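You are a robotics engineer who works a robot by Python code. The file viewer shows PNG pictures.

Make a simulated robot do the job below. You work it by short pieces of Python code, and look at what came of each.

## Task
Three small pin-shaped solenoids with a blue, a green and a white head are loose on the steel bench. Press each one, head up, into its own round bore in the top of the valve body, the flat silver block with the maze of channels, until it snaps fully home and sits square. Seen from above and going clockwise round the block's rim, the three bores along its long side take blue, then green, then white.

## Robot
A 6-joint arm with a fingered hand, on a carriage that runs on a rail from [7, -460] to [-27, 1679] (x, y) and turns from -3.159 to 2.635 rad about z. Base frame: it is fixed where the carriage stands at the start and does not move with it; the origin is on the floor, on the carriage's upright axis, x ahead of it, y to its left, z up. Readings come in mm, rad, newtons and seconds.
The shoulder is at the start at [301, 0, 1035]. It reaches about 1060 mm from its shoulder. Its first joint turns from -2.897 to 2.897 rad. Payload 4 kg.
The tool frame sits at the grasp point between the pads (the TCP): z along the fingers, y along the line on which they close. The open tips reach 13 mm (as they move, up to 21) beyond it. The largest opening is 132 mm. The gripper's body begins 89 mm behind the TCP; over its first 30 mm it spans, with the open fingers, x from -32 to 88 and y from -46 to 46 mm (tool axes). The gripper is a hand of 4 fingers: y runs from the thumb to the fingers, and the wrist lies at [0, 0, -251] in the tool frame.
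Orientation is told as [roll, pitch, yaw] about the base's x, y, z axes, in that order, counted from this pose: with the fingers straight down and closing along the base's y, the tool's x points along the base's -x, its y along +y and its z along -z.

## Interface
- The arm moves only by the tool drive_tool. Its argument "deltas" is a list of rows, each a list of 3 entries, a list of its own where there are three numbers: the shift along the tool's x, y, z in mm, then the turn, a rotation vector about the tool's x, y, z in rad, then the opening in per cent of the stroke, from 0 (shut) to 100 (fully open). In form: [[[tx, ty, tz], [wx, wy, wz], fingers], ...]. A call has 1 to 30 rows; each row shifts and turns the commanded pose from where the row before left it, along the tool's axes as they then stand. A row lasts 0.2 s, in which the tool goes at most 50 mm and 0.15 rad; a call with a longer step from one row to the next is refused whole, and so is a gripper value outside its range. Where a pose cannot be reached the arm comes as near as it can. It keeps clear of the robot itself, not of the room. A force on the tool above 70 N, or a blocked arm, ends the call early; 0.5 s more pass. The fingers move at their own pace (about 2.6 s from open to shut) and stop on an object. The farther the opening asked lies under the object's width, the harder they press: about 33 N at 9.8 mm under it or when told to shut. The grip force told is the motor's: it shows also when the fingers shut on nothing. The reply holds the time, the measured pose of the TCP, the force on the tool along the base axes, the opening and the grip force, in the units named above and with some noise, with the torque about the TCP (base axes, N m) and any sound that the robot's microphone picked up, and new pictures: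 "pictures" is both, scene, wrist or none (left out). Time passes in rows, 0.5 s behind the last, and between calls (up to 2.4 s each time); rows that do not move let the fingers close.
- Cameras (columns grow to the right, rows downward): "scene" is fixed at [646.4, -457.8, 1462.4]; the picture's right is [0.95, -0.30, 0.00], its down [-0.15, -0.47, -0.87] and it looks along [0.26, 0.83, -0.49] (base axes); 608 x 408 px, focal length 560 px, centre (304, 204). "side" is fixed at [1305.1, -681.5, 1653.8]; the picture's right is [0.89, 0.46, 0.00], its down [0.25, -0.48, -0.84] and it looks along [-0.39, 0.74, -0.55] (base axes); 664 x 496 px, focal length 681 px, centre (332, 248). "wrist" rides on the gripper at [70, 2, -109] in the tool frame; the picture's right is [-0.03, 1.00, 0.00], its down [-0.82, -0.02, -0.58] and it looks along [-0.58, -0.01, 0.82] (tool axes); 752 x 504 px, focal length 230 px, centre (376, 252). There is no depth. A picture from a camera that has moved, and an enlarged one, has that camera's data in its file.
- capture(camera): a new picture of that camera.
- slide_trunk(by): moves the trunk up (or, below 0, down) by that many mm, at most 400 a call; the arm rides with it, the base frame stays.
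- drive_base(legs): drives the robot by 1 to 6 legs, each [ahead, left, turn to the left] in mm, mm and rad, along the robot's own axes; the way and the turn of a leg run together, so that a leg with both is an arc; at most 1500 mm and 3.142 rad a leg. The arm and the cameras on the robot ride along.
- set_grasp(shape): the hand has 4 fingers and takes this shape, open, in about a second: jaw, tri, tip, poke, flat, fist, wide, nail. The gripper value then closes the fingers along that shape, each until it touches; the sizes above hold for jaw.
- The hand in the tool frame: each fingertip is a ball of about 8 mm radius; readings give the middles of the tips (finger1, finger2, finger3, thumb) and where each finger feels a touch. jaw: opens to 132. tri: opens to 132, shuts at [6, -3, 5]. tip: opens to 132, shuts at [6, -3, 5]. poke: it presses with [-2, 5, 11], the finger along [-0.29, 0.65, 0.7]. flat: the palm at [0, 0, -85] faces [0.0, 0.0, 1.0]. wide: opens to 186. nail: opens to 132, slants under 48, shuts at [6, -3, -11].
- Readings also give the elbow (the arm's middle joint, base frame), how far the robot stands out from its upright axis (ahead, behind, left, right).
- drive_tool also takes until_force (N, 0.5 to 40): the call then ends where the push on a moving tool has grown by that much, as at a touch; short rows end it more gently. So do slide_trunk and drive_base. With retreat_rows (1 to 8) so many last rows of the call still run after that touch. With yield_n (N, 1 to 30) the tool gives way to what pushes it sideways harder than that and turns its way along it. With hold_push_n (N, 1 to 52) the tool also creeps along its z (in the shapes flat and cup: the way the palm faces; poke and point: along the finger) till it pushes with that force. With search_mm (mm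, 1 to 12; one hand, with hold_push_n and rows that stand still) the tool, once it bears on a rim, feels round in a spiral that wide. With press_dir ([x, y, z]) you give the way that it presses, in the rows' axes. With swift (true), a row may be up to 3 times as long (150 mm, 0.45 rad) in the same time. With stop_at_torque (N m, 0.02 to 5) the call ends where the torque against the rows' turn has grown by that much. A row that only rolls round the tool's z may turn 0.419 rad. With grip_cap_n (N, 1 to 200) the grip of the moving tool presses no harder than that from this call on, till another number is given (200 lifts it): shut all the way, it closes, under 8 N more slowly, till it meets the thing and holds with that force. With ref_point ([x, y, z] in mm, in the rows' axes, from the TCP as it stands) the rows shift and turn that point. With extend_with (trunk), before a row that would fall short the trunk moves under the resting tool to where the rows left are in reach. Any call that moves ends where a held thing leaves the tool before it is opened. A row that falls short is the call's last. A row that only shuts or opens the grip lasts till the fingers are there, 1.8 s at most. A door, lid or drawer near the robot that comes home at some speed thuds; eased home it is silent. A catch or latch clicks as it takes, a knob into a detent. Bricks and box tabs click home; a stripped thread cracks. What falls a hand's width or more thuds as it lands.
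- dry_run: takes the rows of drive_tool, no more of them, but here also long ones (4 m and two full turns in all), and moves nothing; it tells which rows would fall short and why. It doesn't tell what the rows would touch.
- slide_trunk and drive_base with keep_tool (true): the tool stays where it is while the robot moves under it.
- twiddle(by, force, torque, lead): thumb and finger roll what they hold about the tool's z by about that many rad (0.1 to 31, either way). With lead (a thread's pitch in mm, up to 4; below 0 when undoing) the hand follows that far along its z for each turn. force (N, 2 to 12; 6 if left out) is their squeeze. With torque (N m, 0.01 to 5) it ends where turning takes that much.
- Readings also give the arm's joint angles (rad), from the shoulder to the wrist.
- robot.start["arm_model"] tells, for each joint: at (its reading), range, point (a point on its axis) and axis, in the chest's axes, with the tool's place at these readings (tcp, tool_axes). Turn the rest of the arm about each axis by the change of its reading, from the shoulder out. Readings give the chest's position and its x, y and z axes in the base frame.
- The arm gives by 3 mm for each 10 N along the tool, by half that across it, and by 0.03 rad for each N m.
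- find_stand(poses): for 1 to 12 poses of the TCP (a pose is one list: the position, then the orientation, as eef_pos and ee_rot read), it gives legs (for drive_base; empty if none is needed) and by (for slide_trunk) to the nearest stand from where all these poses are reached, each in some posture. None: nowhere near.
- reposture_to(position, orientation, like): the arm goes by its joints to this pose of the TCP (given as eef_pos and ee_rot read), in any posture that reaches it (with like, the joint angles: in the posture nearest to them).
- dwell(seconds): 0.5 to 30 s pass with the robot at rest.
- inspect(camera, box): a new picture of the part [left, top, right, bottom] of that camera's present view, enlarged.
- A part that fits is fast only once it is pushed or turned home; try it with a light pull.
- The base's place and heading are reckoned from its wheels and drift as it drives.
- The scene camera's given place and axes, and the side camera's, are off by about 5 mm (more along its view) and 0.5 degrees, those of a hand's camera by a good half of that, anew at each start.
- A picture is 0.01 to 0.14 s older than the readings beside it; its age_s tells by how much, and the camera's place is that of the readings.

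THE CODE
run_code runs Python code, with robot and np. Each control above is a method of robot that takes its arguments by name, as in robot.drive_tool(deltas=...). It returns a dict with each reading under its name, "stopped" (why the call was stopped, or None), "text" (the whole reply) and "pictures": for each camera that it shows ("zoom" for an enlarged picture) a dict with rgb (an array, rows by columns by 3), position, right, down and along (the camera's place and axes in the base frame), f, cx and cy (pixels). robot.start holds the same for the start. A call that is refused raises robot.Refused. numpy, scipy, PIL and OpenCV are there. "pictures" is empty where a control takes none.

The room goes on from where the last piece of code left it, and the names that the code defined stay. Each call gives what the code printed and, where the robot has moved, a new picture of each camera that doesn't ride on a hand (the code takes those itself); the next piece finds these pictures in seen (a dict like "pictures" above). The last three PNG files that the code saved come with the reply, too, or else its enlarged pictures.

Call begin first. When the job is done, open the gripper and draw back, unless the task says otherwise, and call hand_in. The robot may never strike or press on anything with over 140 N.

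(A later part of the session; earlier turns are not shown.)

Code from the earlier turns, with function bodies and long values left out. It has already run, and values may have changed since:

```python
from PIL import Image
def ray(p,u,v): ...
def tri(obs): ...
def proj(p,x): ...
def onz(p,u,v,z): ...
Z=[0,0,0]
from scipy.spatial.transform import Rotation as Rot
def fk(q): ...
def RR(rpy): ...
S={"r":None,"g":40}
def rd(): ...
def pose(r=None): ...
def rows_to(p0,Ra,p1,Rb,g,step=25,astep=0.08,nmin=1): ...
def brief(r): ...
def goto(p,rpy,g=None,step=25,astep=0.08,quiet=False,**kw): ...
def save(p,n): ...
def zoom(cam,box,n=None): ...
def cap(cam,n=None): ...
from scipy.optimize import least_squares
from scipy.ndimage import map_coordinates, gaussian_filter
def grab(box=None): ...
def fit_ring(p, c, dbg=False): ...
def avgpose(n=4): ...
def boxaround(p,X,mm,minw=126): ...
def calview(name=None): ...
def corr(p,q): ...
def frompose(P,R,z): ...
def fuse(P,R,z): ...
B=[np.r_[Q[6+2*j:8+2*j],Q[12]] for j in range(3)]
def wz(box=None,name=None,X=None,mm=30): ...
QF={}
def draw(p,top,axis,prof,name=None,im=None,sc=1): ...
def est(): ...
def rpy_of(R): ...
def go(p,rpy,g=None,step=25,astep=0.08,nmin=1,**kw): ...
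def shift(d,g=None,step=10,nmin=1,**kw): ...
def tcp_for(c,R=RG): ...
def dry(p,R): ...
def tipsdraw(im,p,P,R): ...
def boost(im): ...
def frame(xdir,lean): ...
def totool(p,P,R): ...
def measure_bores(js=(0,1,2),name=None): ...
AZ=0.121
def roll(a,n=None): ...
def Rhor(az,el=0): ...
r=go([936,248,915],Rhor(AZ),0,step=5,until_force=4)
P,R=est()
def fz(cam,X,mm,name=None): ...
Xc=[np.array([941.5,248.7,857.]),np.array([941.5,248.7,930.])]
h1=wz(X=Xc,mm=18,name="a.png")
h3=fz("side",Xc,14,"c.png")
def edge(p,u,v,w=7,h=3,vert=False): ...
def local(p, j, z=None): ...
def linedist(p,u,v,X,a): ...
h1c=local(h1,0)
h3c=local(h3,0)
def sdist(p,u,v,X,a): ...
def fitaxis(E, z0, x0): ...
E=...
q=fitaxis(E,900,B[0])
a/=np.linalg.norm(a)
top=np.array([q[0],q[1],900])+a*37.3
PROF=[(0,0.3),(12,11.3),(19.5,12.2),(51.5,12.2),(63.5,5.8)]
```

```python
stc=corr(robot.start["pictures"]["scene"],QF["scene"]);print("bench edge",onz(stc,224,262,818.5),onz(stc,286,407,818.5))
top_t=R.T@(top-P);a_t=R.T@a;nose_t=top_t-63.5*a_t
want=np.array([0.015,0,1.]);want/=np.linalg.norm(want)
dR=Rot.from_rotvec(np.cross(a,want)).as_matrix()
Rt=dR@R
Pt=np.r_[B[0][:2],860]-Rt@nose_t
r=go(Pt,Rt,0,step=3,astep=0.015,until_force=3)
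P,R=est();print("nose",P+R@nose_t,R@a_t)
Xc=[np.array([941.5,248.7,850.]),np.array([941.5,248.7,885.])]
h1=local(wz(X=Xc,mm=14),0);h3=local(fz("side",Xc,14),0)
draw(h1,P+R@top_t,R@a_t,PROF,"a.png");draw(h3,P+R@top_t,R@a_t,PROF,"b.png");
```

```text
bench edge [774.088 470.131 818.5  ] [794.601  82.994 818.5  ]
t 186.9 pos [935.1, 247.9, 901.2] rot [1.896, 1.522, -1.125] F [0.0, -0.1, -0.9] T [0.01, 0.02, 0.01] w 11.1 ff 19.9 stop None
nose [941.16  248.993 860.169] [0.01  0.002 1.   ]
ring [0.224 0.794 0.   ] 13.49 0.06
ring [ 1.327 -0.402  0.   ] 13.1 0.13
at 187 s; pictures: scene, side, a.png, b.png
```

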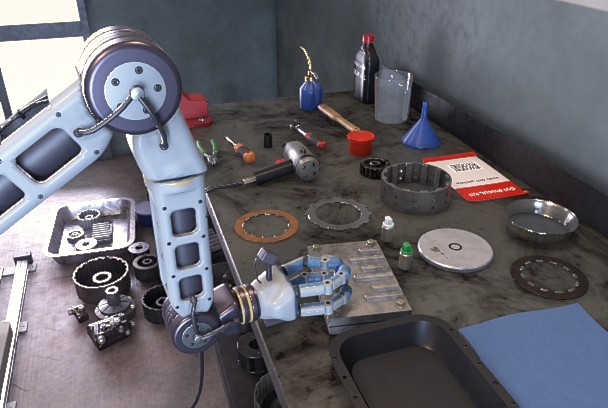

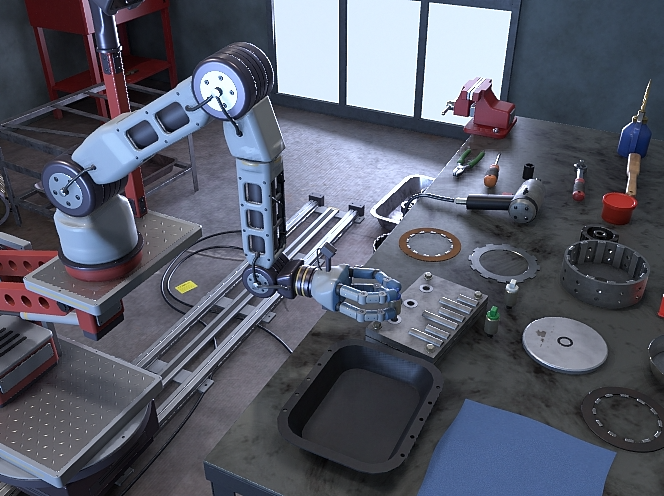

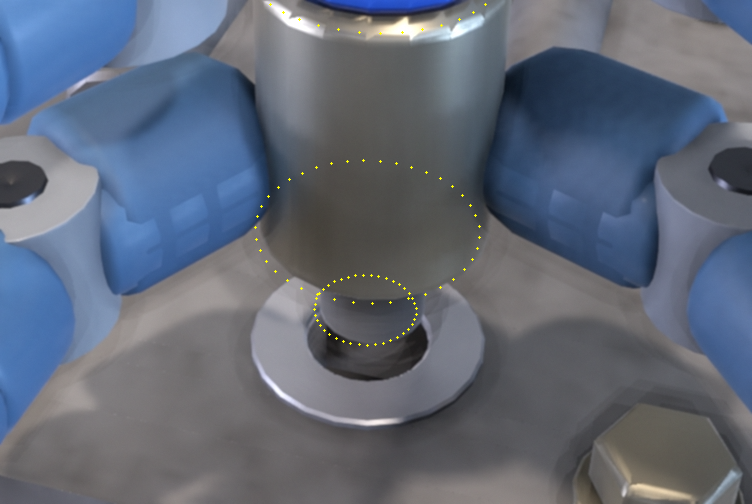

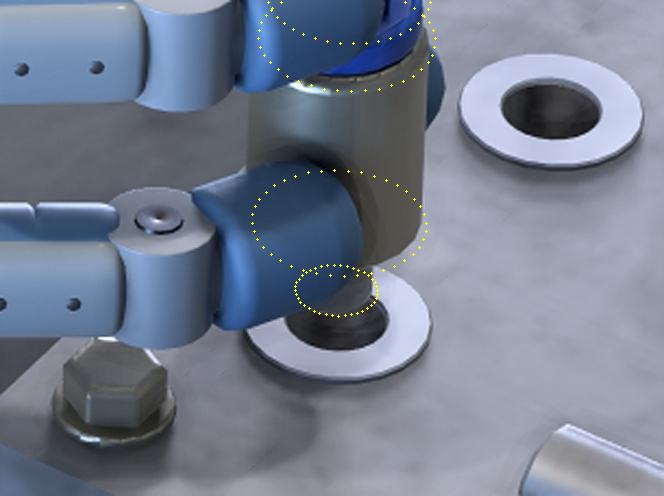

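```python
shift([0.6,0.3,-1.5],nmin=2)
r=shift([0,0,-10],step=0.7,until_force=4);print(r["text"])
P,R=est();print("nose",P+R@nose_t,R@a_t,S["r"]["mean force"],S["r"].get("touch"))
h1=wz(X=Xc,mm=14,name="a.png");h3=fz("side",Xc,14,"b.png")
```

```text
t 188.0 pos [935.2, 248.4, 899.4] rot [1.902, 1.52, -1.119] F [0.0, 0.8, -1.0] T [0.0, -0.04, 0.0] w 11.0 ff 20.3 stop None
t 191.4 pos [936.4, 248.2, 890.6] rot [1.902, 1.52, -1.119] F [-0.1, -0.5, -0.7] T [-0.01, 0.0, -0.03] w 11.0 ff 20.1 stop None
t: 191.4
eef_pos: [936.4, 248.2, 890.6]
ee_rot: [1.902, 1.52, -1.119]
ft_force: [-0.1, -0.5, -0.7]
ft_torque: [-0.01, 0.0, -0.03]
grip_width: 11.0
finger_force: 20.1
shape: jaw
fingertips: [[17.7, 11.7, 3.8], [-17.9, 16.2, 3.7], [-18.1, -16.8, 5.1], [19.1, -9.1, 4.5]]
touch: [[18.9, 7.3, 3.0], [-18.5, 11.9, 4.6], [-19.2, -12.9, 3.8], [19.3, -3.4, 5.2]]
joint angles: [-0.12, 0.913, 0.0, 2.253, 0.0, -1.611, 1.524]
elbow: [660.3, 213.4, 1265.2]
joints allow a turn about the tool's z of: [1.396, -4.538]
trunk travel left (down, up): [-350.0, 278.0]
robot x, y, heading: [-7.4, 176.5, 0.0]
stands out: [956.0, 300.0, 1741.0, 863.0]
chest position: [297.3, 170.4, 1034.3]
chest axes: [[1.0, 0.0003, 0.0], [-0.0003, 1.0, 0.0], [0.0, 0.0, 1.0]]
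nose [942.272 248.906 848.425] [0.01  0.002 1.   ] [-0.05, 0.19, -0.93] [[19.6, 6.3, 3.1], [-18.4, 12.5, 4.5], [-19.0, -13.0, 3.9], [19.1, -4.2, 4.9]]
at 192 s; pictures: scene, side, a.png, b.png
```

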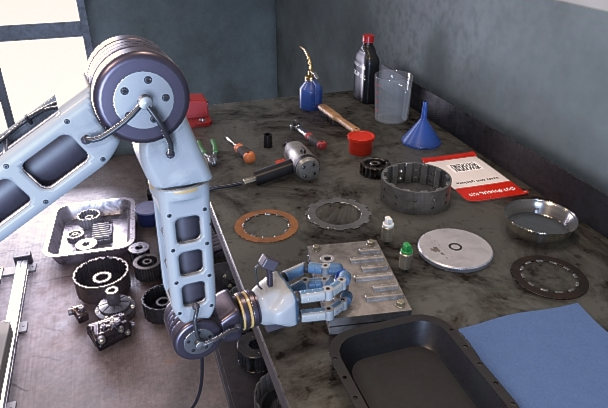

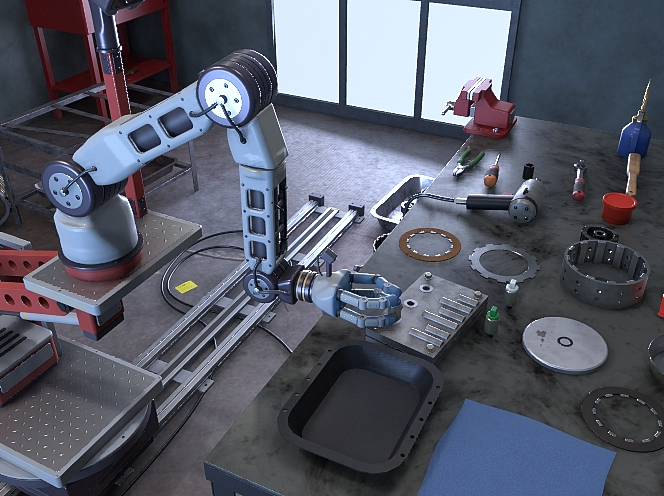

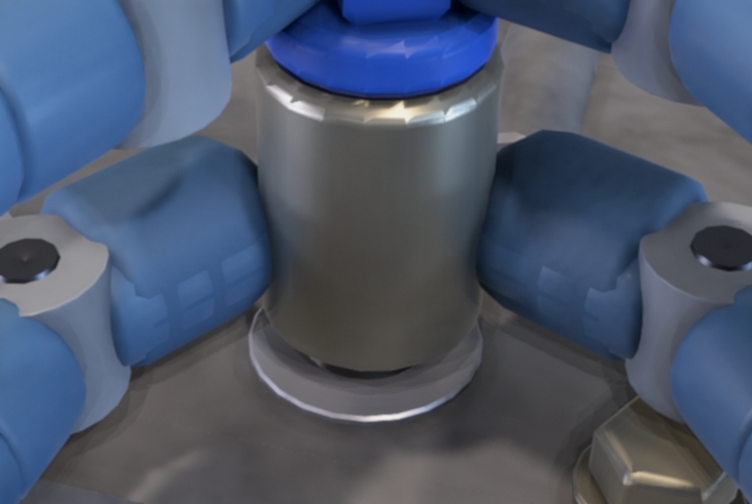

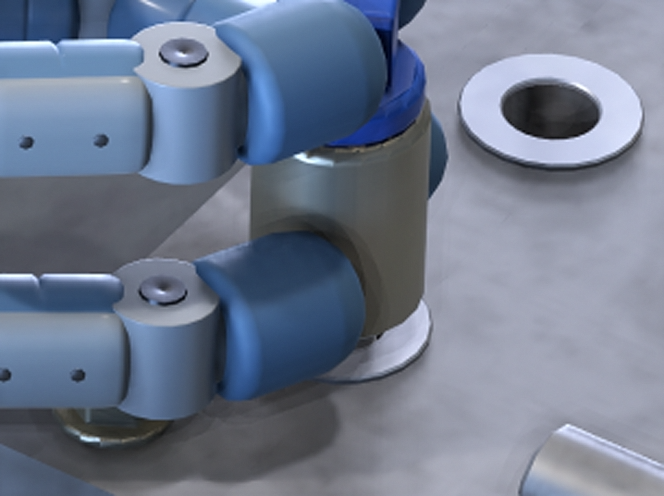

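```python
r=shift([0,0,-3],step=0.3,until_force=2.5)
r=robot.dwell(seconds=1.5);print(r["text"])
P,R=est();print("nose",P+R@nose_t,R@a_t,S["r"]["mean force"],S["r"]["ft_torque"])
h1=wz(X=Xc,mm=14,name="a.png");h3=fz("side",Xc,14,"b.png")
p2=zoom("side",[290,270,410,360],"c.png")
```

```text
t 194.4 pos [934.4, 247.8, 887.2] rot [1.882, 1.52, -1.136] F [0.4, -0.6, 1.8] T [-0.11, 0.01, 0.0] w 11.0 ff 19.8 stop stopped in row 10: the force on the tool changed by as much as was asked; the commanded pose now lies on the row's line, as far along as the tool got
t: 195.9
eef_pos: [934.4, 249.4, 887.1]
ee_rot: [1.873, 1.52, -1.148]
ft_force: [0.0, -0.6, 0.7]
mean force: [-0.21, -0.56, 0.54]
ft_torque: [-0.08, 0.01, 0.02]
grip_width: 11.0
finger_force: 19.8
shape: jaw
fingertips: [[17.7, 11.7, 3.8], [-17.9, 17.0, 3.7], [-18.1, -16.8, 5.1], [18.4, -9.5, 4.9]]
touch: [[18.9, 7.2, 3.5], [-17.9, 11.5, 5.0], [-18.4, -12.6, 4.2], [18.2, -3.7, 4.6]]
joint angles: [-0.122, 0.918, 0.0, 2.251, 0.002, -1.614, 1.522]
elbow: [654.8, 216.0, 1260.8]
trunk travel left (down, up): [-350.0, 278.0]
robot x, y, heading: [-7.4, 176.5, 0.0]
stands out: [956.0, 300.0, 1741.0, 863.0]
chest position: [297.2, 170.4, 1034.3]
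chest axes: [[1.0, 0.0003, 0.0], [-0.0003, 1.0, 0.0], [0.0, 0.0, 1.0]]
nose [940.867 249.577 845.789] [0.012 0.004 1.   ] [-0.26, -0.97, 0.5] [-0.05, 0.02, -0.02]
at 196 s; pictures: scene, side, a.png, b.png, c.png
```

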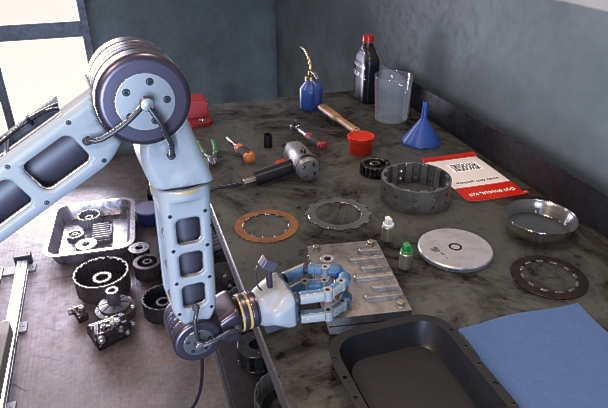

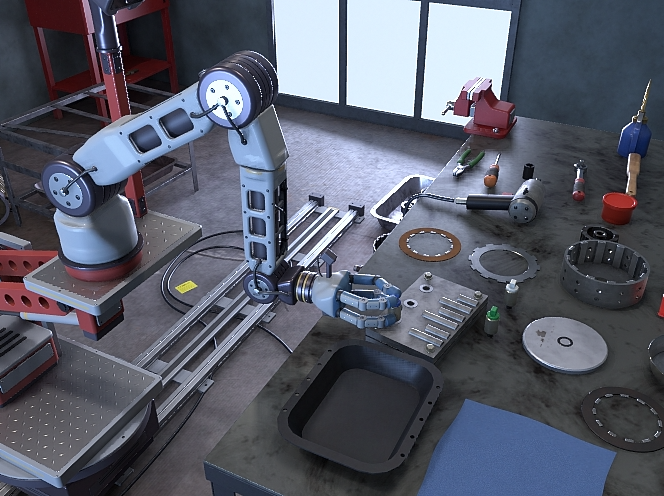

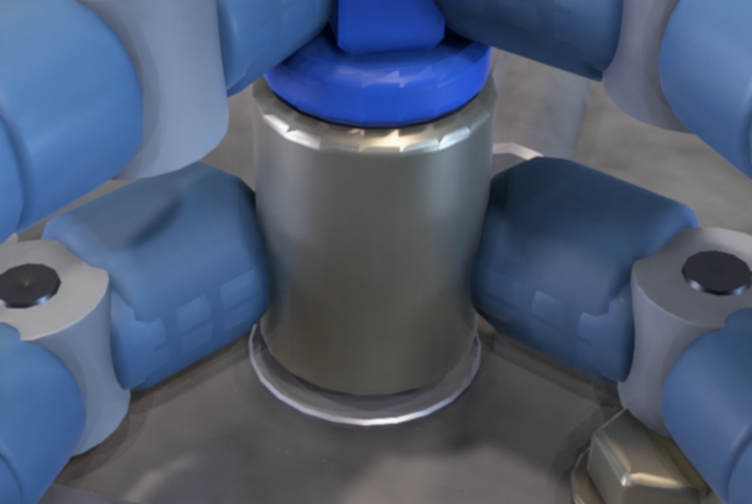

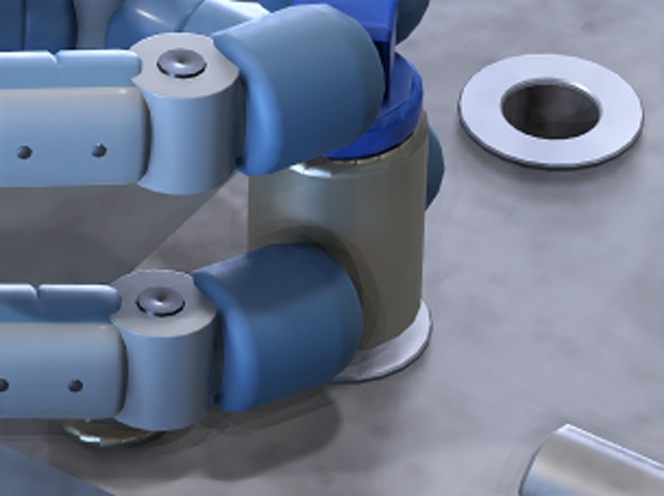

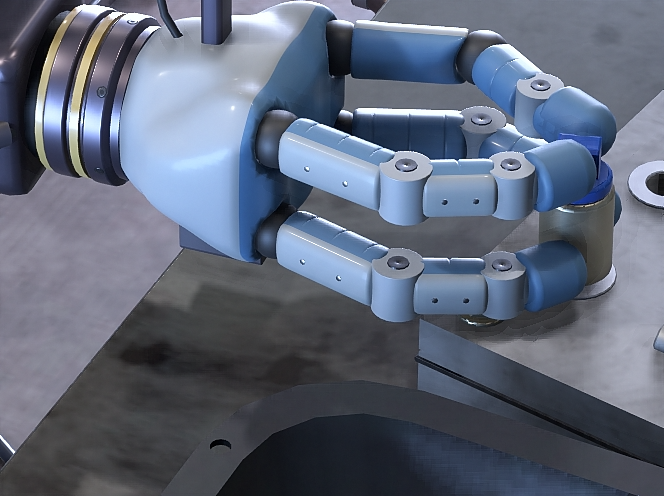

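```python
r=shift([0,-0.3,1.0],nmin=2)
r=robot.drive_tool(deltas=[[Z,Z,0]]*2,grip_cap_n=6);brief(r)
r=robot.drive_tool(deltas=[[Z,Z,g] for g in [10,14,18,22,26,30]]);S["g"]=30;print(r["text"])
robot.dwell(seconds=1)
P,R=est()
Xc=[np.array([941.5,248.7,852.]),np.array([941.5,248.7,905.])]
h1=wz(X=Xc,mm=14,name="a.png");h3=fz("side",Xc,14,"b.png");h2=fz("scene",Xc,14,"c.png")
```

```text
t 197.1 pos [936.0, 247.4, 888.2] rot [1.883, 1.52, -1.139] F [0.4, -0.9, -0.8] T [-0.02, -0.02, 0.0] w 11.0 ff 19.8 stop None
t 198.0 pos [936.1, 247.3, 888.3] rot [1.899, 1.521, -1.123] F [-0.2, 0.7, -0.5] T [-0.03, 0.01, 0.0] w 11.1 ff 7.3 stop None
t: 201.1
eef_pos: [936.1, 247.3, 888.5]
ee_rot: [1.906, 1.522, -1.114]
ft_force: [-0.7, 0.3, 1.0]
mean force: [-0.21, -0.11, -0.2]
ft_torque: [0.0, 0.02, -0.03]
grip_width: 37.6
finger_force: 0.1
shape: jaw
fingertips: [[18.2, 27.9, 5.7], [-18.2, 28.0, 6.5], [-18.1, -27.9, 6.1], [18.3, -28.0, 6.1]]
joint angles: [-0.122, 0.916, 0.0, 2.251, 0.002, -1.613, 1.524]
elbow: [657.0, 214.8, 1259.3]
joints allow a turn about the tool's z of: [1.396, -4.538]
trunk travel left (down, up): [-350.0, 278.0]
robot x, y, heading: [-7.4, 176.5, 0.0]
stands out: [959.0, 300.0, 1741.0, 863.0]
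chest position: [297.2, 170.4, 1034.3]
chest axes: [[1.0, 0.0003, 0.0], [-0.0003, 1.0, 0.0], [0.0, 0.0, 1.0]]
at 203 s; pictures: scene, side, a.png, b.png, c.png
```

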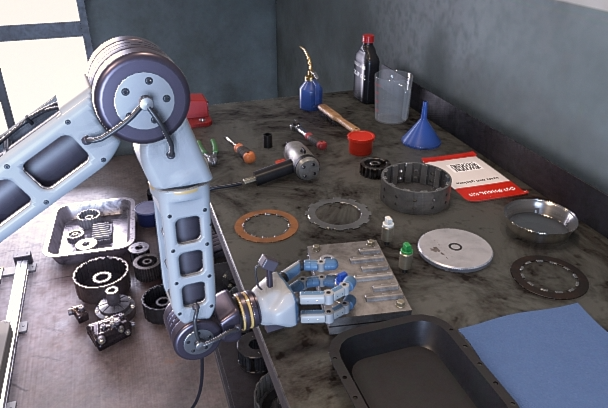

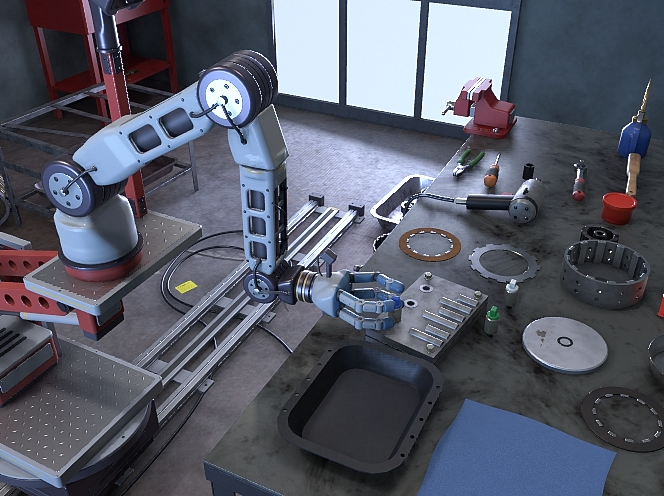

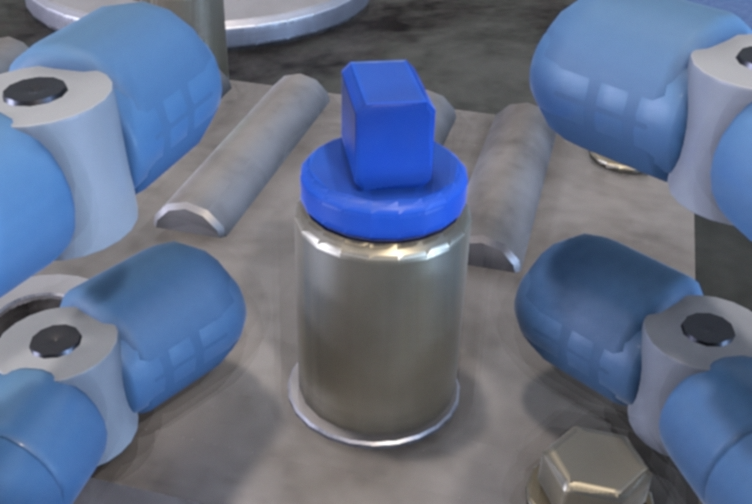

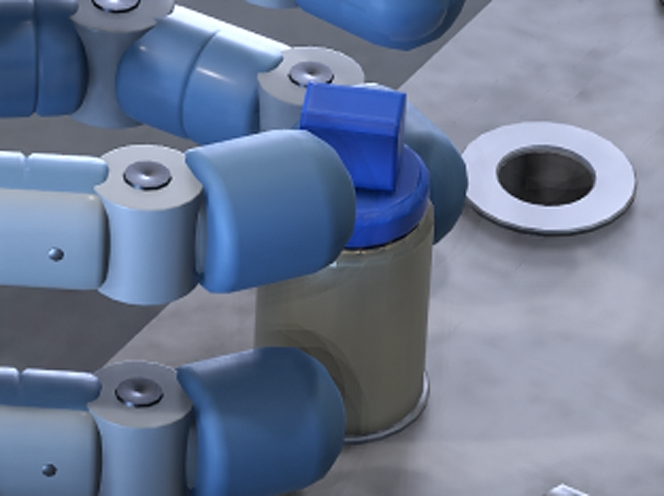

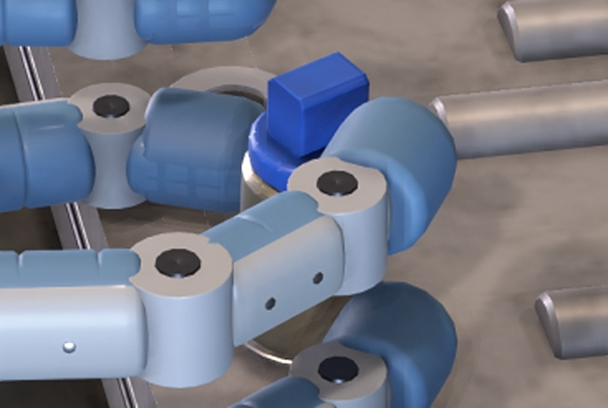

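```python
T,res_=tri([(h1,384,81),(h3,353,102),(h2,319,79)]);print(T,res_)
r=shift([0,0,6],step=3)
P,R=pose();r=shift(-R[:,2]*35+np.array([0,0,10]),step=6)
r=shift([0,0,60],step=15)
r=go([925,247,975],[0,0,AZ-np.pi],30,astep=0.07);print(r["joint angles"])
roll(-np.pi)
r=robot.set_grasp(shape="poke");print(r["text"]);S["r"]=r
robot.dwell(seconds=1)
est();print(S["r"]["fingertips"])
wz(name="a.png");p2=zoom("side",[330,200,470,340],"b.png")
```

```text
[943.929 248.451 905.931] [0.4, 0.4, 0.3]
t 203.3 pos [935.8, 248.1, 894.8] rot [1.911, 1.523, -1.112] F [0.3, 0.3, 0.5] T [0.0, 0.01, -0.02] w 37.6 ff 0.0 stop None
t 205.2 pos [901.2, 243.3, 904.2] rot [1.908, 1.522, -1.114] F [0.8, -0.1, 0.2] T [-0.01, -0.03, 0.04] w 37.7 ff 0.1 stop None
t 206.4 pos [901.5, 242.6, 965.3] rot [1.887, 1.522, -1.134] F [0.1, 0.3, 0.0] T [0.02, -0.03, 0.0] w 37.7 ff 0.1 stop None
t 212.0 pos [925.4, 245.8, 974.2] rot [-0.001, 0.002, -3.02] F [0.6, 0.6, 0.3] T [0.0, 0.03, -0.02] w 37.7 ff 0.2 stop None
[-0.119, 0.614, 0.0, 1.419, 0.002, 1.105, 1.567]
t 215.7 pos [925.8, 246.2, 973.9] rot [0.005, 0.001, 0.123] F [0.3, 0.1, 0.4] T [0.01, -0.02, 0.01] w 37.7 ff 0.1 stop None
[-0.119, 0.618, 0.0, 1.414, 0.003, 1.112, -1.578]
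t: 217.3
eef_pos: [925.8, 246.3, 974.0]
ee_rot: [0.005, 0.001, 0.122]
ft_force: [-0.2, -0.4, -0.3]
ft_torque: [0.02, -0.01, -0.03]
grip_width: 0.1
finger_force: 0.1
shape: poke
fingertips: [[18.3, 7.7, -33.3], [-17.5, 9.0, -28.9], [-17.8, -8.5, -29.5], [0.8, 2.0, 5.8]]
joint angles: [-0.119, 0.618, 0.0, 1.414, 0.003, 1.112, -1.574]
elbow: [573.9, 202.3, 1355.0]
trunk travel left (down, up): [-350.0, 278.0]
robot x, y, heading: [-7.4, 176.5, 0.0]
stands out: [978.0, 300.0, 1741.0, 863.0]
chest position: [297.2, 170.4, 1034.3]
chest axes: [[1.0, 0.0003, 0.0], [-0.0003, 1.0, 0.0], [0.0, 0.0, 1.0]]
[[19.0, 11.2, -33.5], [-18.1, 11.6, -32.9], [-17.8, -10.5, -33.6], [1.3, 0.3, 5.6]]
at 219 s; pictures: scene, side, a.png, b.png
```

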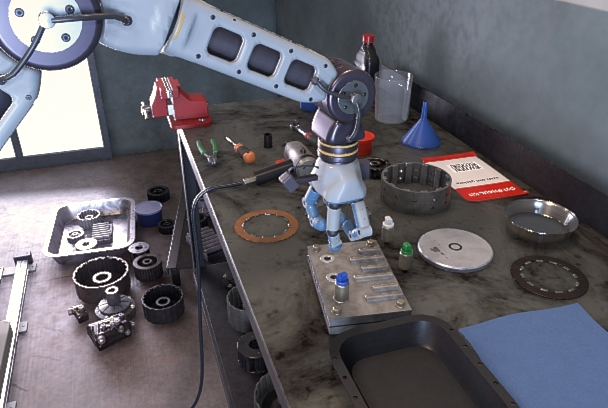

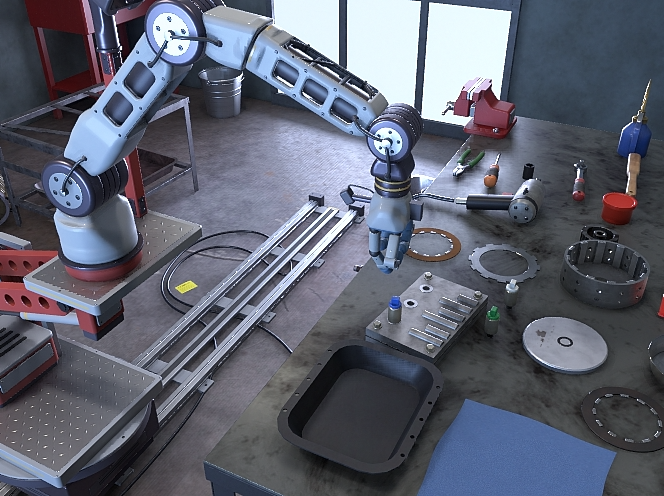

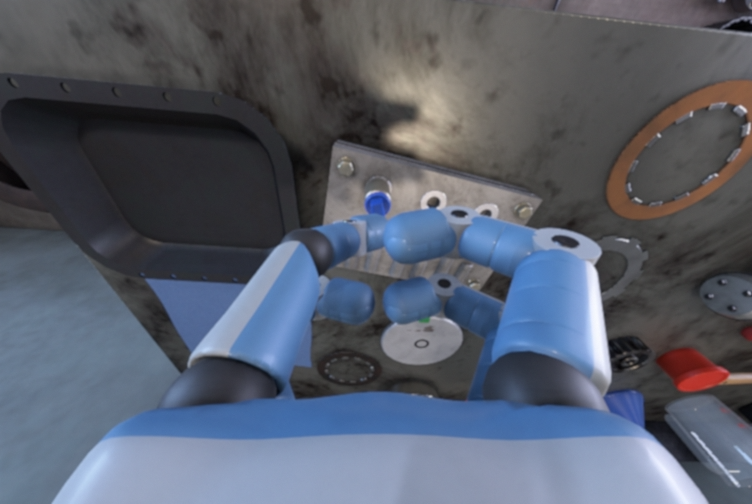

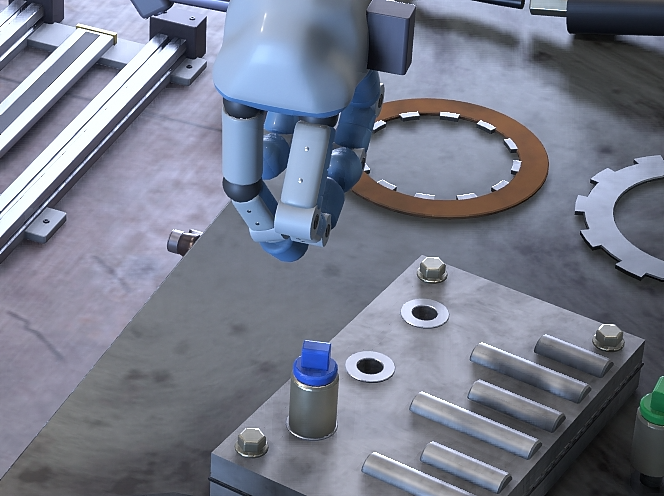

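```python
r=robot.set_grasp(shape="jaw");S["r"]=r
S["g"]=40
go([950,248.7,925],[0,0,-0.1],40,step=15)
P,R=est()
Xc=[np.array([941.5,248.7,852.]),np.array([941.5,248.7,905.])]
b1=wz(X=Xc,mm=16,name="a.png");b3=fz("side",Xc,14,"b.png");b2=fz("scene",Xc,14,"c.png")
```

```text
t 221.6 pos [950.3, 248.4, 924.0] rot [0.0, 0.0, -0.104] F [-0.7, 1.2, 0.0] T [0.0, -0.02, 0.03] w 71.0 ff 0.0 stop None
at 222 s; pictures: scene, side, a.png, b.png, c.png
```

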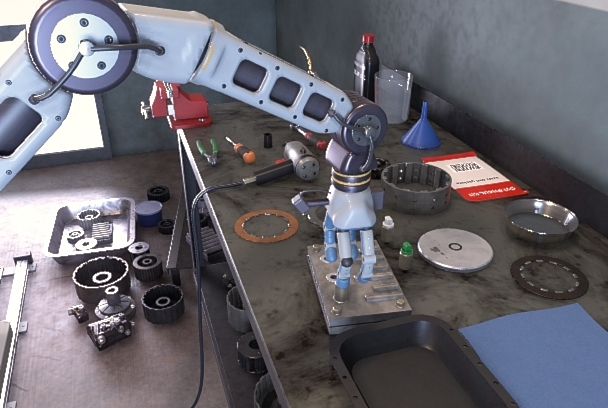

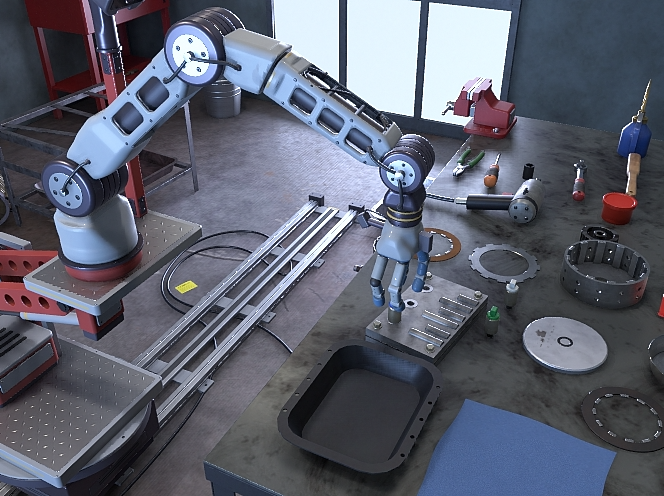

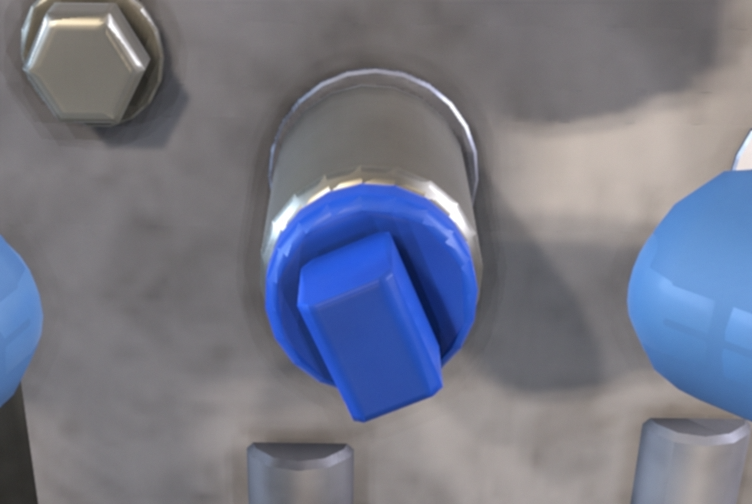

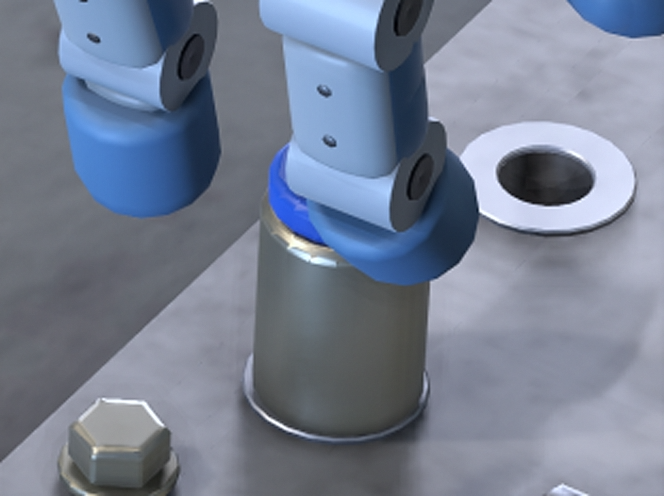

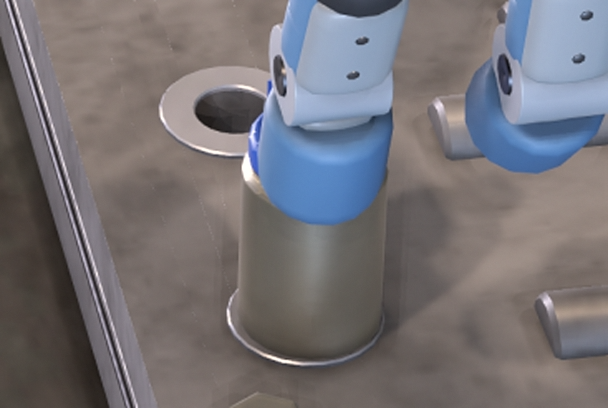

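```python
cs=[onz(b1,u,v,905.9) for u,v in [(303,311),(391,273),(443,388),(356,422)]];print(cs)
Tb=np.mean(cs,0);d=(cs[2]+cs[3]-cs[0]-cs[1]);yawc=np.arctan2(d[1],d[0]);print(Tb,yawc)
PIN=np.array([18.3,0,4.5])
Rv=RR([0,0,yawc])
go(Tb+[0,0,12]-Rv@PIN,Rv,22,step=8)
robot.dwell(seconds=1)
go(Tb+[0,0,-4.3]-Rv@PIN,Rv,22,step=4,until_force=3)
P,R=est();print(R.T@(Tb-P))
b4=wz(X=Xc,mm=22)
im=draw(b4,Tb,[0,0,1],PROF);tipsdraw(im,b4,P,R);Image.fromarray(im).save("a.png")
b3=fz("side",Xc,20,"b.png")
```

```text
[array([937.162, 242.196, 905.9  ]), array([934.387, 251.185, 905.9  ]), array([947.255, 254.956, 905.9  ]), array([949.974, 245.708, 905.9  ])]
[942.195 248.511 905.9  ] 0.2763268089058138
t 224.1 pos [959.4, 254.1, 923.9] rot [0.001, -0.001, 0.281] F [-0.3, -0.8, -0.4] T [0.0, 0.01, 0.01] w 27.1 ff 0.0 stop None
t 226.9 pos [961.4, 252.0, 905.0] rot [0.0, 0.0, 0.273] F [1.3, 0.3, -0.1] T [-0.01, 0.04, 0.02] w 29.0 ff 0.0 stop None
[19.474  0.984 -0.669]
at 227 s; pictures: scene, side, a.png, b.png
```

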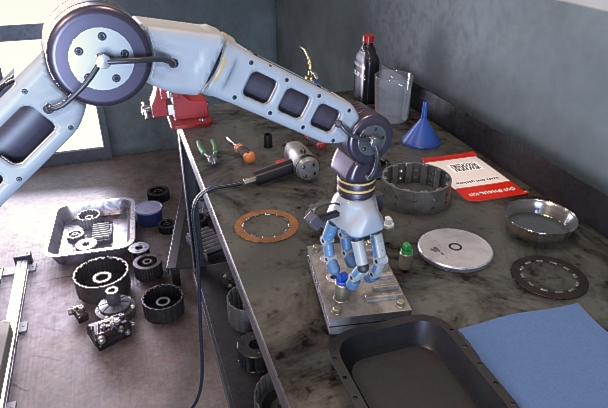

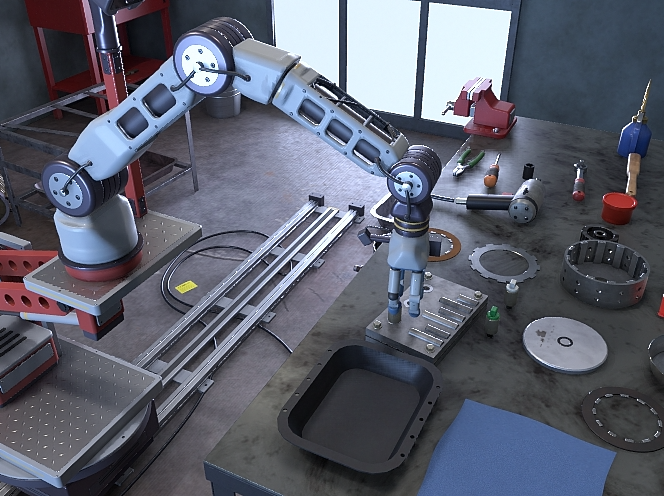

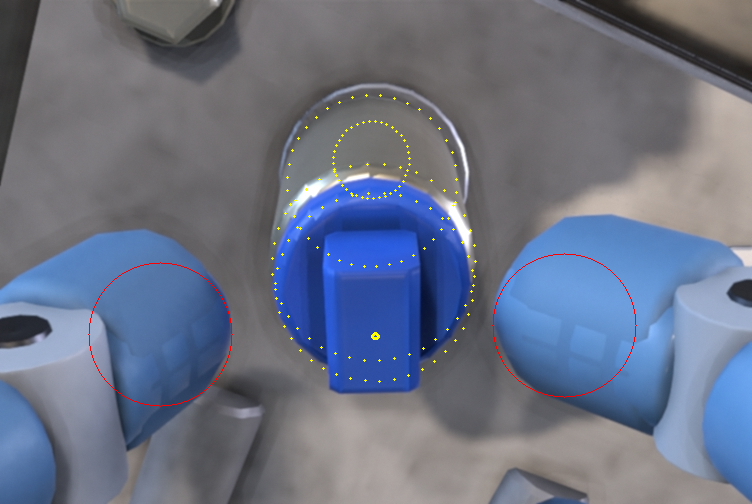

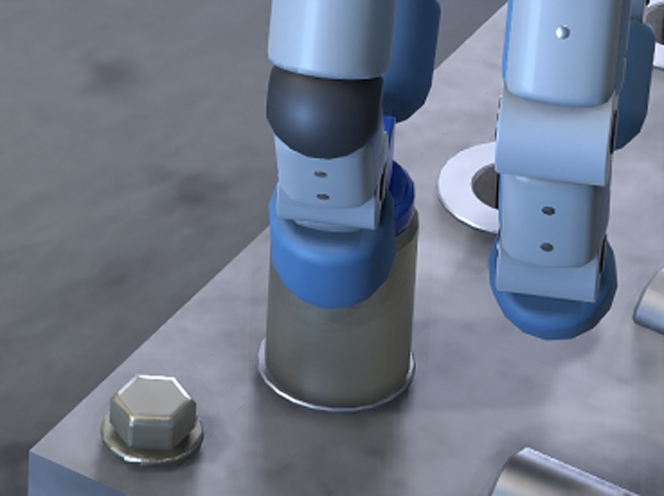

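```python
r=robot.drive_tool(deltas=[[[1.0,0,-0.7],Z,22]]);
r=robot.drive_tool(deltas=[[Z,Z,0]],grip_cap_n=7);S["g"]=0
r=robot.dwell(seconds=1.5);brief(r);print(r["mean force"],r["fingertips"],r.get("touch"))
r=robot.drive_tool(deltas=[[Z,Z,0]]*3,grip_cap_n=20)
r=robot.dwell(seconds=1.5);print(r["text"])
P,R=est()
b5=wz(X=Xc,mm=22,name="a.png");b3=fz("side",Xc,20,"b.png")
```

```text
t 230.8 pos [959.4, 252.3, 906.4] rot [0.002, 0.0, 0.273] F [0.6, 0.2, 2.4] T [0.0, 0.04, 0.02] w 2.4 ff 7.5 stop None
[0.13, -0.75, 2.28] [[18.2, 15.1, 4.2], [-18.3, 5.2, 5.1], [-17.6, -5.7, 4.4], [17.5, -7.5, 4.0]] [[17.9, 14.4, 14.0], None, None, [18.0, -4.0, 8.2]]
t: 233.0
eef_pos: [959.3, 252.6, 906.6]
ee_rot: [0.005, -0.002, 0.272]
ft_force: [-0.9, 0.3, 3.4]
mean force: [-0.06, 0.3, 3.0]
ft_torque: [0.06, 0.08, 0.01]
grip_width: 2.0
finger_force: 19.9
shape: jaw
fingertips: [[17.9, 16.0, 5.2], [-18.2, 5.7, 4.2], [-18.2, -5.1, 3.8], [18.2, -6.3, 4.8]]
touch: [[18.1, 13.8, 13.5], -, -, [18.2, -5.0, 10.0]]
joint angles: [-0.122, 0.764, 0.0, 1.335, 0.003, 1.044, -1.723]
elbow: [621.0, 211.1, 1312.3]
trunk travel left (down, up): [-350.0, 278.0]
robot x, y, heading: [-7.4, 176.5, 0.0]
stands out: [1013.0, 300.0, 1741.0, 863.0]
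chest position: [297.1, 170.4, 1034.3]
chest axes: [[1.0, 0.0003, 0.0001], [-0.0003, 1.0, 0.0], [-0.0001, 0.0, 1.0]]
at 234 s; pictures: scene, side, a.png, b.png
```

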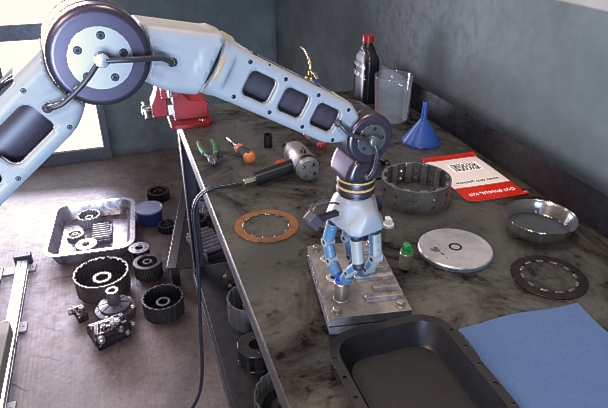

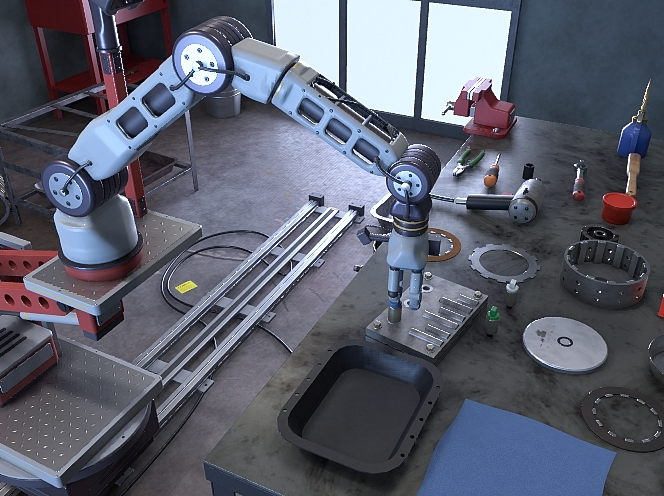

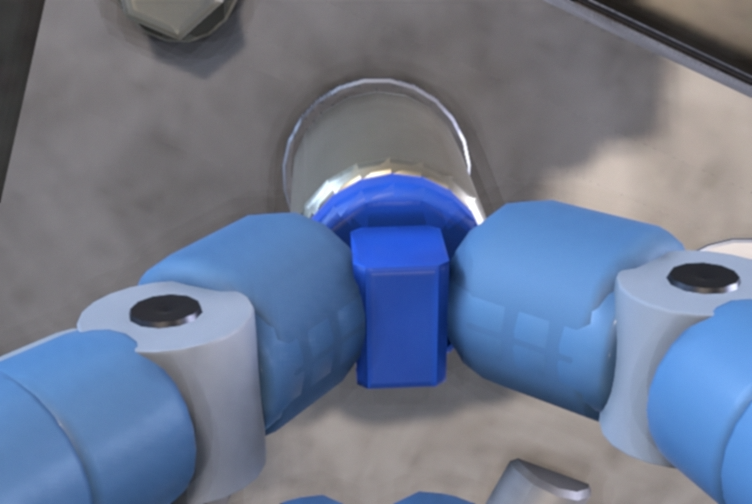

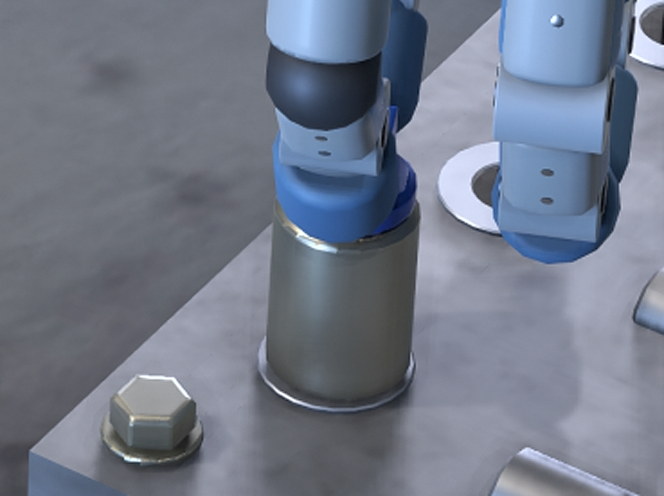

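```python
r=robot.drive_tool(deltas=[[Z,Z,0]]*2,grip_cap_n=6)
r=robot.drive_tool(deltas=[[Z,Z,g] for g in [8,14,20,26]]);S["g"]=26;brief(r);S["r"]=r
shift([0,0,24],step=5)
r=robot.drive_tool(deltas=[[Z,Z,0]],grip_cap_n=200);S["g"]=0
robot.dwell(seconds=1)
P,R=est();print(S["r"]["text"])
b5=wz(X=Xc,mm=26,name="a.png");b3=fz("side",Xc,25,"b.png")
```

```text
t 236.4 pos [959.7, 251.0, 905.5] rot [-0.001, -0.001, 0.272] F [0.3, 0.8, -0.6] T [0.02, 0.02, -0.02] w 34.5 ff 0.1 stop None
t 237.7 pos [959.1, 252.4, 929.4] rot [-0.001, -0.001, 0.272] F [-0.2, 0.6, -0.1] T [0.0, -0.03, 0.02] w 34.6 ff 0.0 stop None
t: 241.1
eef_pos: [959.0, 252.3, 929.2]
ee_rot: [-0.001, -0.001, 0.272]
ft_force: [-0.1, -0.5, -0.6]
mean force: [0.31, -0.17, 0.16]
ft_torque: [0.03, 0.02, 0.04]
grip_width: 0.0
finger_force: 33.4
shape: jaw
fingertips: [[18.7, 5.4, 3.9], [-17.2, 5.1, 5.4], [-17.9, -4.6, 4.5], [18.0, -2.9, 4.3]]
joint angles: [-0.124, 0.737, 0.0, 1.321, 0.0, 1.084, -1.719]
elbow: [609.5, 209.9, 1322.3]
trunk travel left (down, up): [-350.0, 278.0]
robot x, y, heading: [-7.4, 176.5, 0.0]
stands out: [1011.0, 300.0, 1741.0, 863.0]
chest position: [297.2, 170.4, 1034.3]
chest axes: [[1.0, 0.0003, 0.0], [-0.0003, 1.0, 0.0], [0.0, 0.0, 1.0]]
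at 241 s; pictures: scene, side, a.png, b.png
```

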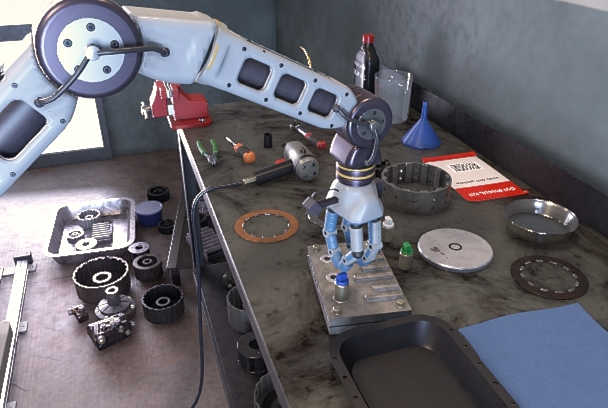

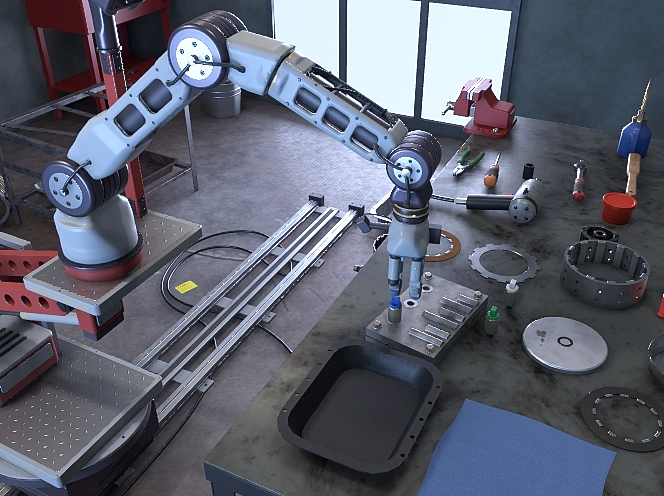

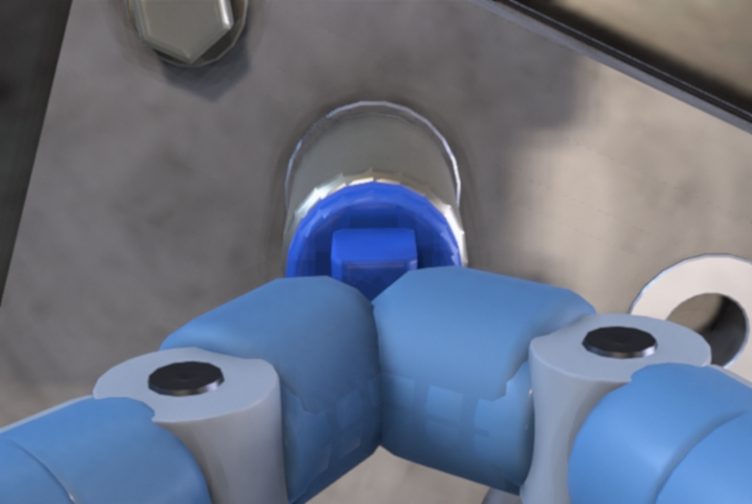

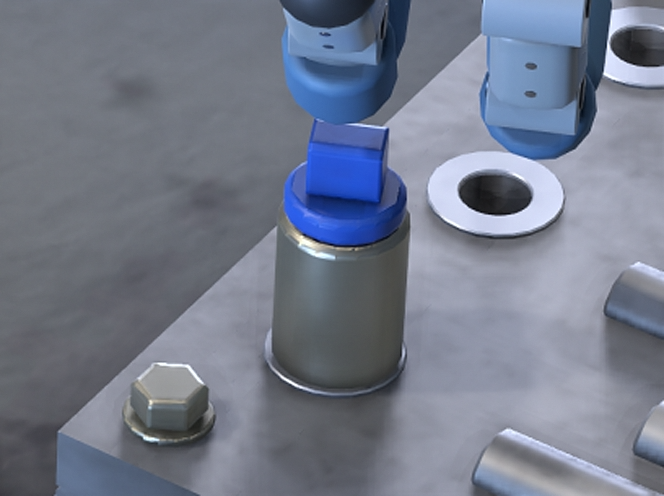

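```python
boxS=boxaround(corr(robot.start["pictures"]["side"],QF["side"]),Xc,14,minw=50)
ref=zoom("side",boxS)
off=R.T@(np.r_[B[0][:2]*0.5+Tb[:2]*0.5,905.9]-P)-np.array([18.3,1.2,0]);print(off)
r=robot.drive_tool(deltas=[[[off[0]/2,off[1]/2,2],Z,0]]*2);S["r"]=r
def push(f,d=12,step=0.6):
    r=shift([0,0,-d],step=step,until_force=f)
    extra=[l for l in r["text"].split("\n") if any(w in l for w in ["sound","click","heard","snap"])]
    r=robot.dwell(seconds=1);S["r"]=r
    extra+=[l for l in r["text"].split("\n") if any(w in l for w in ["sound","click","heard","snap"])]
    print("  mean",r["mean force"],"z",r["eef_pos"][2],"tips",r["fingertips"][0],r["fingertips"][3],r.get("touch"),extra)
    return r
push(4)
i1=zoom("side",boxS)
push(8)
i2=zoom("side",boxS)
Image.fromarray(np.hstack([i["rgb"][:,210:470] for i in [ref,i1,i2]])).save("a.png")
```

```text
[-0.988 -0.586 23.387]
t 245.9 pos [959.8, 251.6, 920.7] rot [-0.001, 0.001, 0.272] F [-1.3, 0.4, 3.9] T [-0.03, 0.1, -0.01] w 0.0 ff 33.2 stop stopped in row 17: the force on the tool changed by as much as was asked; the commanded pose now lies on the row's line, as far along as the tool got
  mean [-0.89, -0.04, 3.66] z 920.7 tips [18.7, 5.4, 3.9] [18.0, -2.9, 4.3] None ['heard: snap']
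t 248.9 pos [960.8, 253.0, 920.9] rot [-0.001, 0.001, 0.272] F [-0.1, -1.5, 2.8] T [-0.03, 0.04, -0.01] w 0.0 ff 33.0 stop stopped in row 8: the force on the tool changed by as much as was asked; the commanded pose now lies on the row's line, as far along as the tool got
  mean [-0.98, -1.16, 2.76] z 920.9 tips [18.7, 5.4, 3.9] [18.2, -3.7, 4.1] None []
at 250 s; pictures: scene, side, a.png
```

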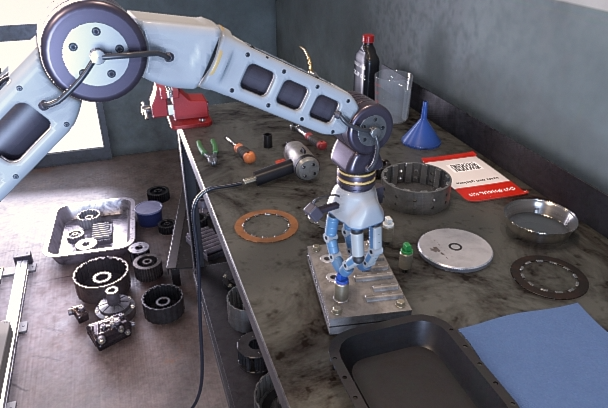

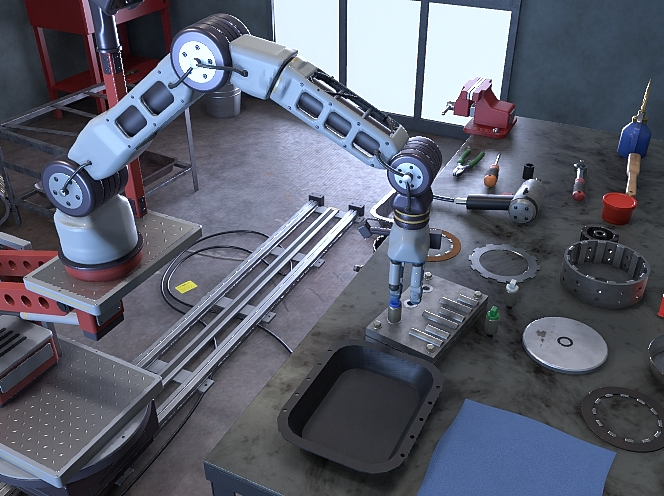

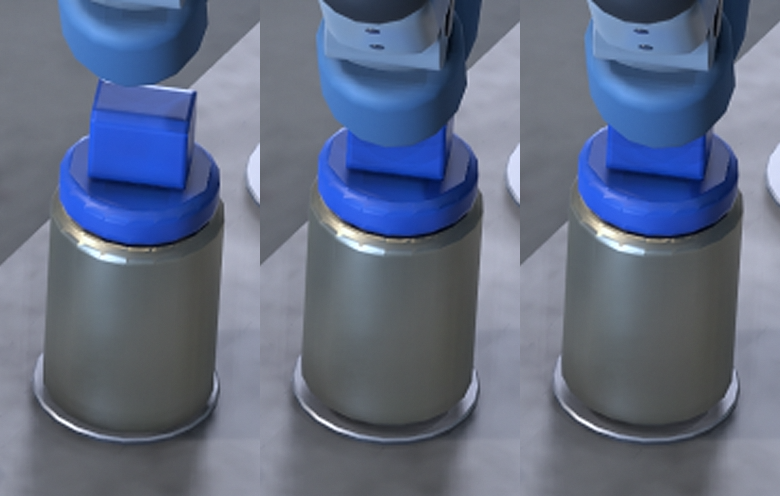

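```python
r=robot.drive_tool(deltas=[[Z,Z,0]]*10,hold_push_n=20);print(r["text"]);S["r"]=r
i3=zoom("side",boxS)
r=shift([0,0,20],step=4)
i4=zoom("side",boxS)
Image.fromarray(np.hstack([i["rgb"][:,210:470] for i in [i2,i3,i4]])).save("a.png")
```

```text
t: 252.1
eef_pos: [960.1, 252.9, 918.6]
ee_rot: [0.0, 0.005, 0.27]
ft_force: [-1.9, -1.0, 19.0]
mean force: [-2.29, 0.36, 17.68]
ft_torque: [-0.08, 0.36, 0.02]
grip_width: 0.0
finger_force: 33.5
shape: jaw
fingertips: [[18.2, 4.9, 3.3], [-17.2, 5.1, 5.4], [-17.9, -4.6, 4.5], [18.2, -3.7, 4.1]]
joint angles: [-0.124, 0.757, 0.0, 1.314, 0.0, 1.075, -1.717]
elbow: [616.1, 209.5, 1313.7]
joints allow a turn about the tool's z of: [4.712, -1.222]
trunk travel left (down, up): [-350.0, 278.0]
robot x, y, heading: [-7.4, 176.5, 0.0]
stands out: [1015.0, 300.0, 1741.0, 863.0]
chest position: [296.7, 170.3, 1034.5]
chest axes: [[1.0, 0.0003, 0.0006], [-0.0003, 1.0, 0.0], [-0.0006, 0.0, 1.0]]
t 253.5 pos [960.9, 252.7, 930.7] rot [0.0, 0.0, 0.273] F [-0.8, -0.4, 0.6] T [-0.01, -0.05, 0.01] w 0.0 ff 33.2 stop None
at 254 s; pictures: scene, side, a.png
```

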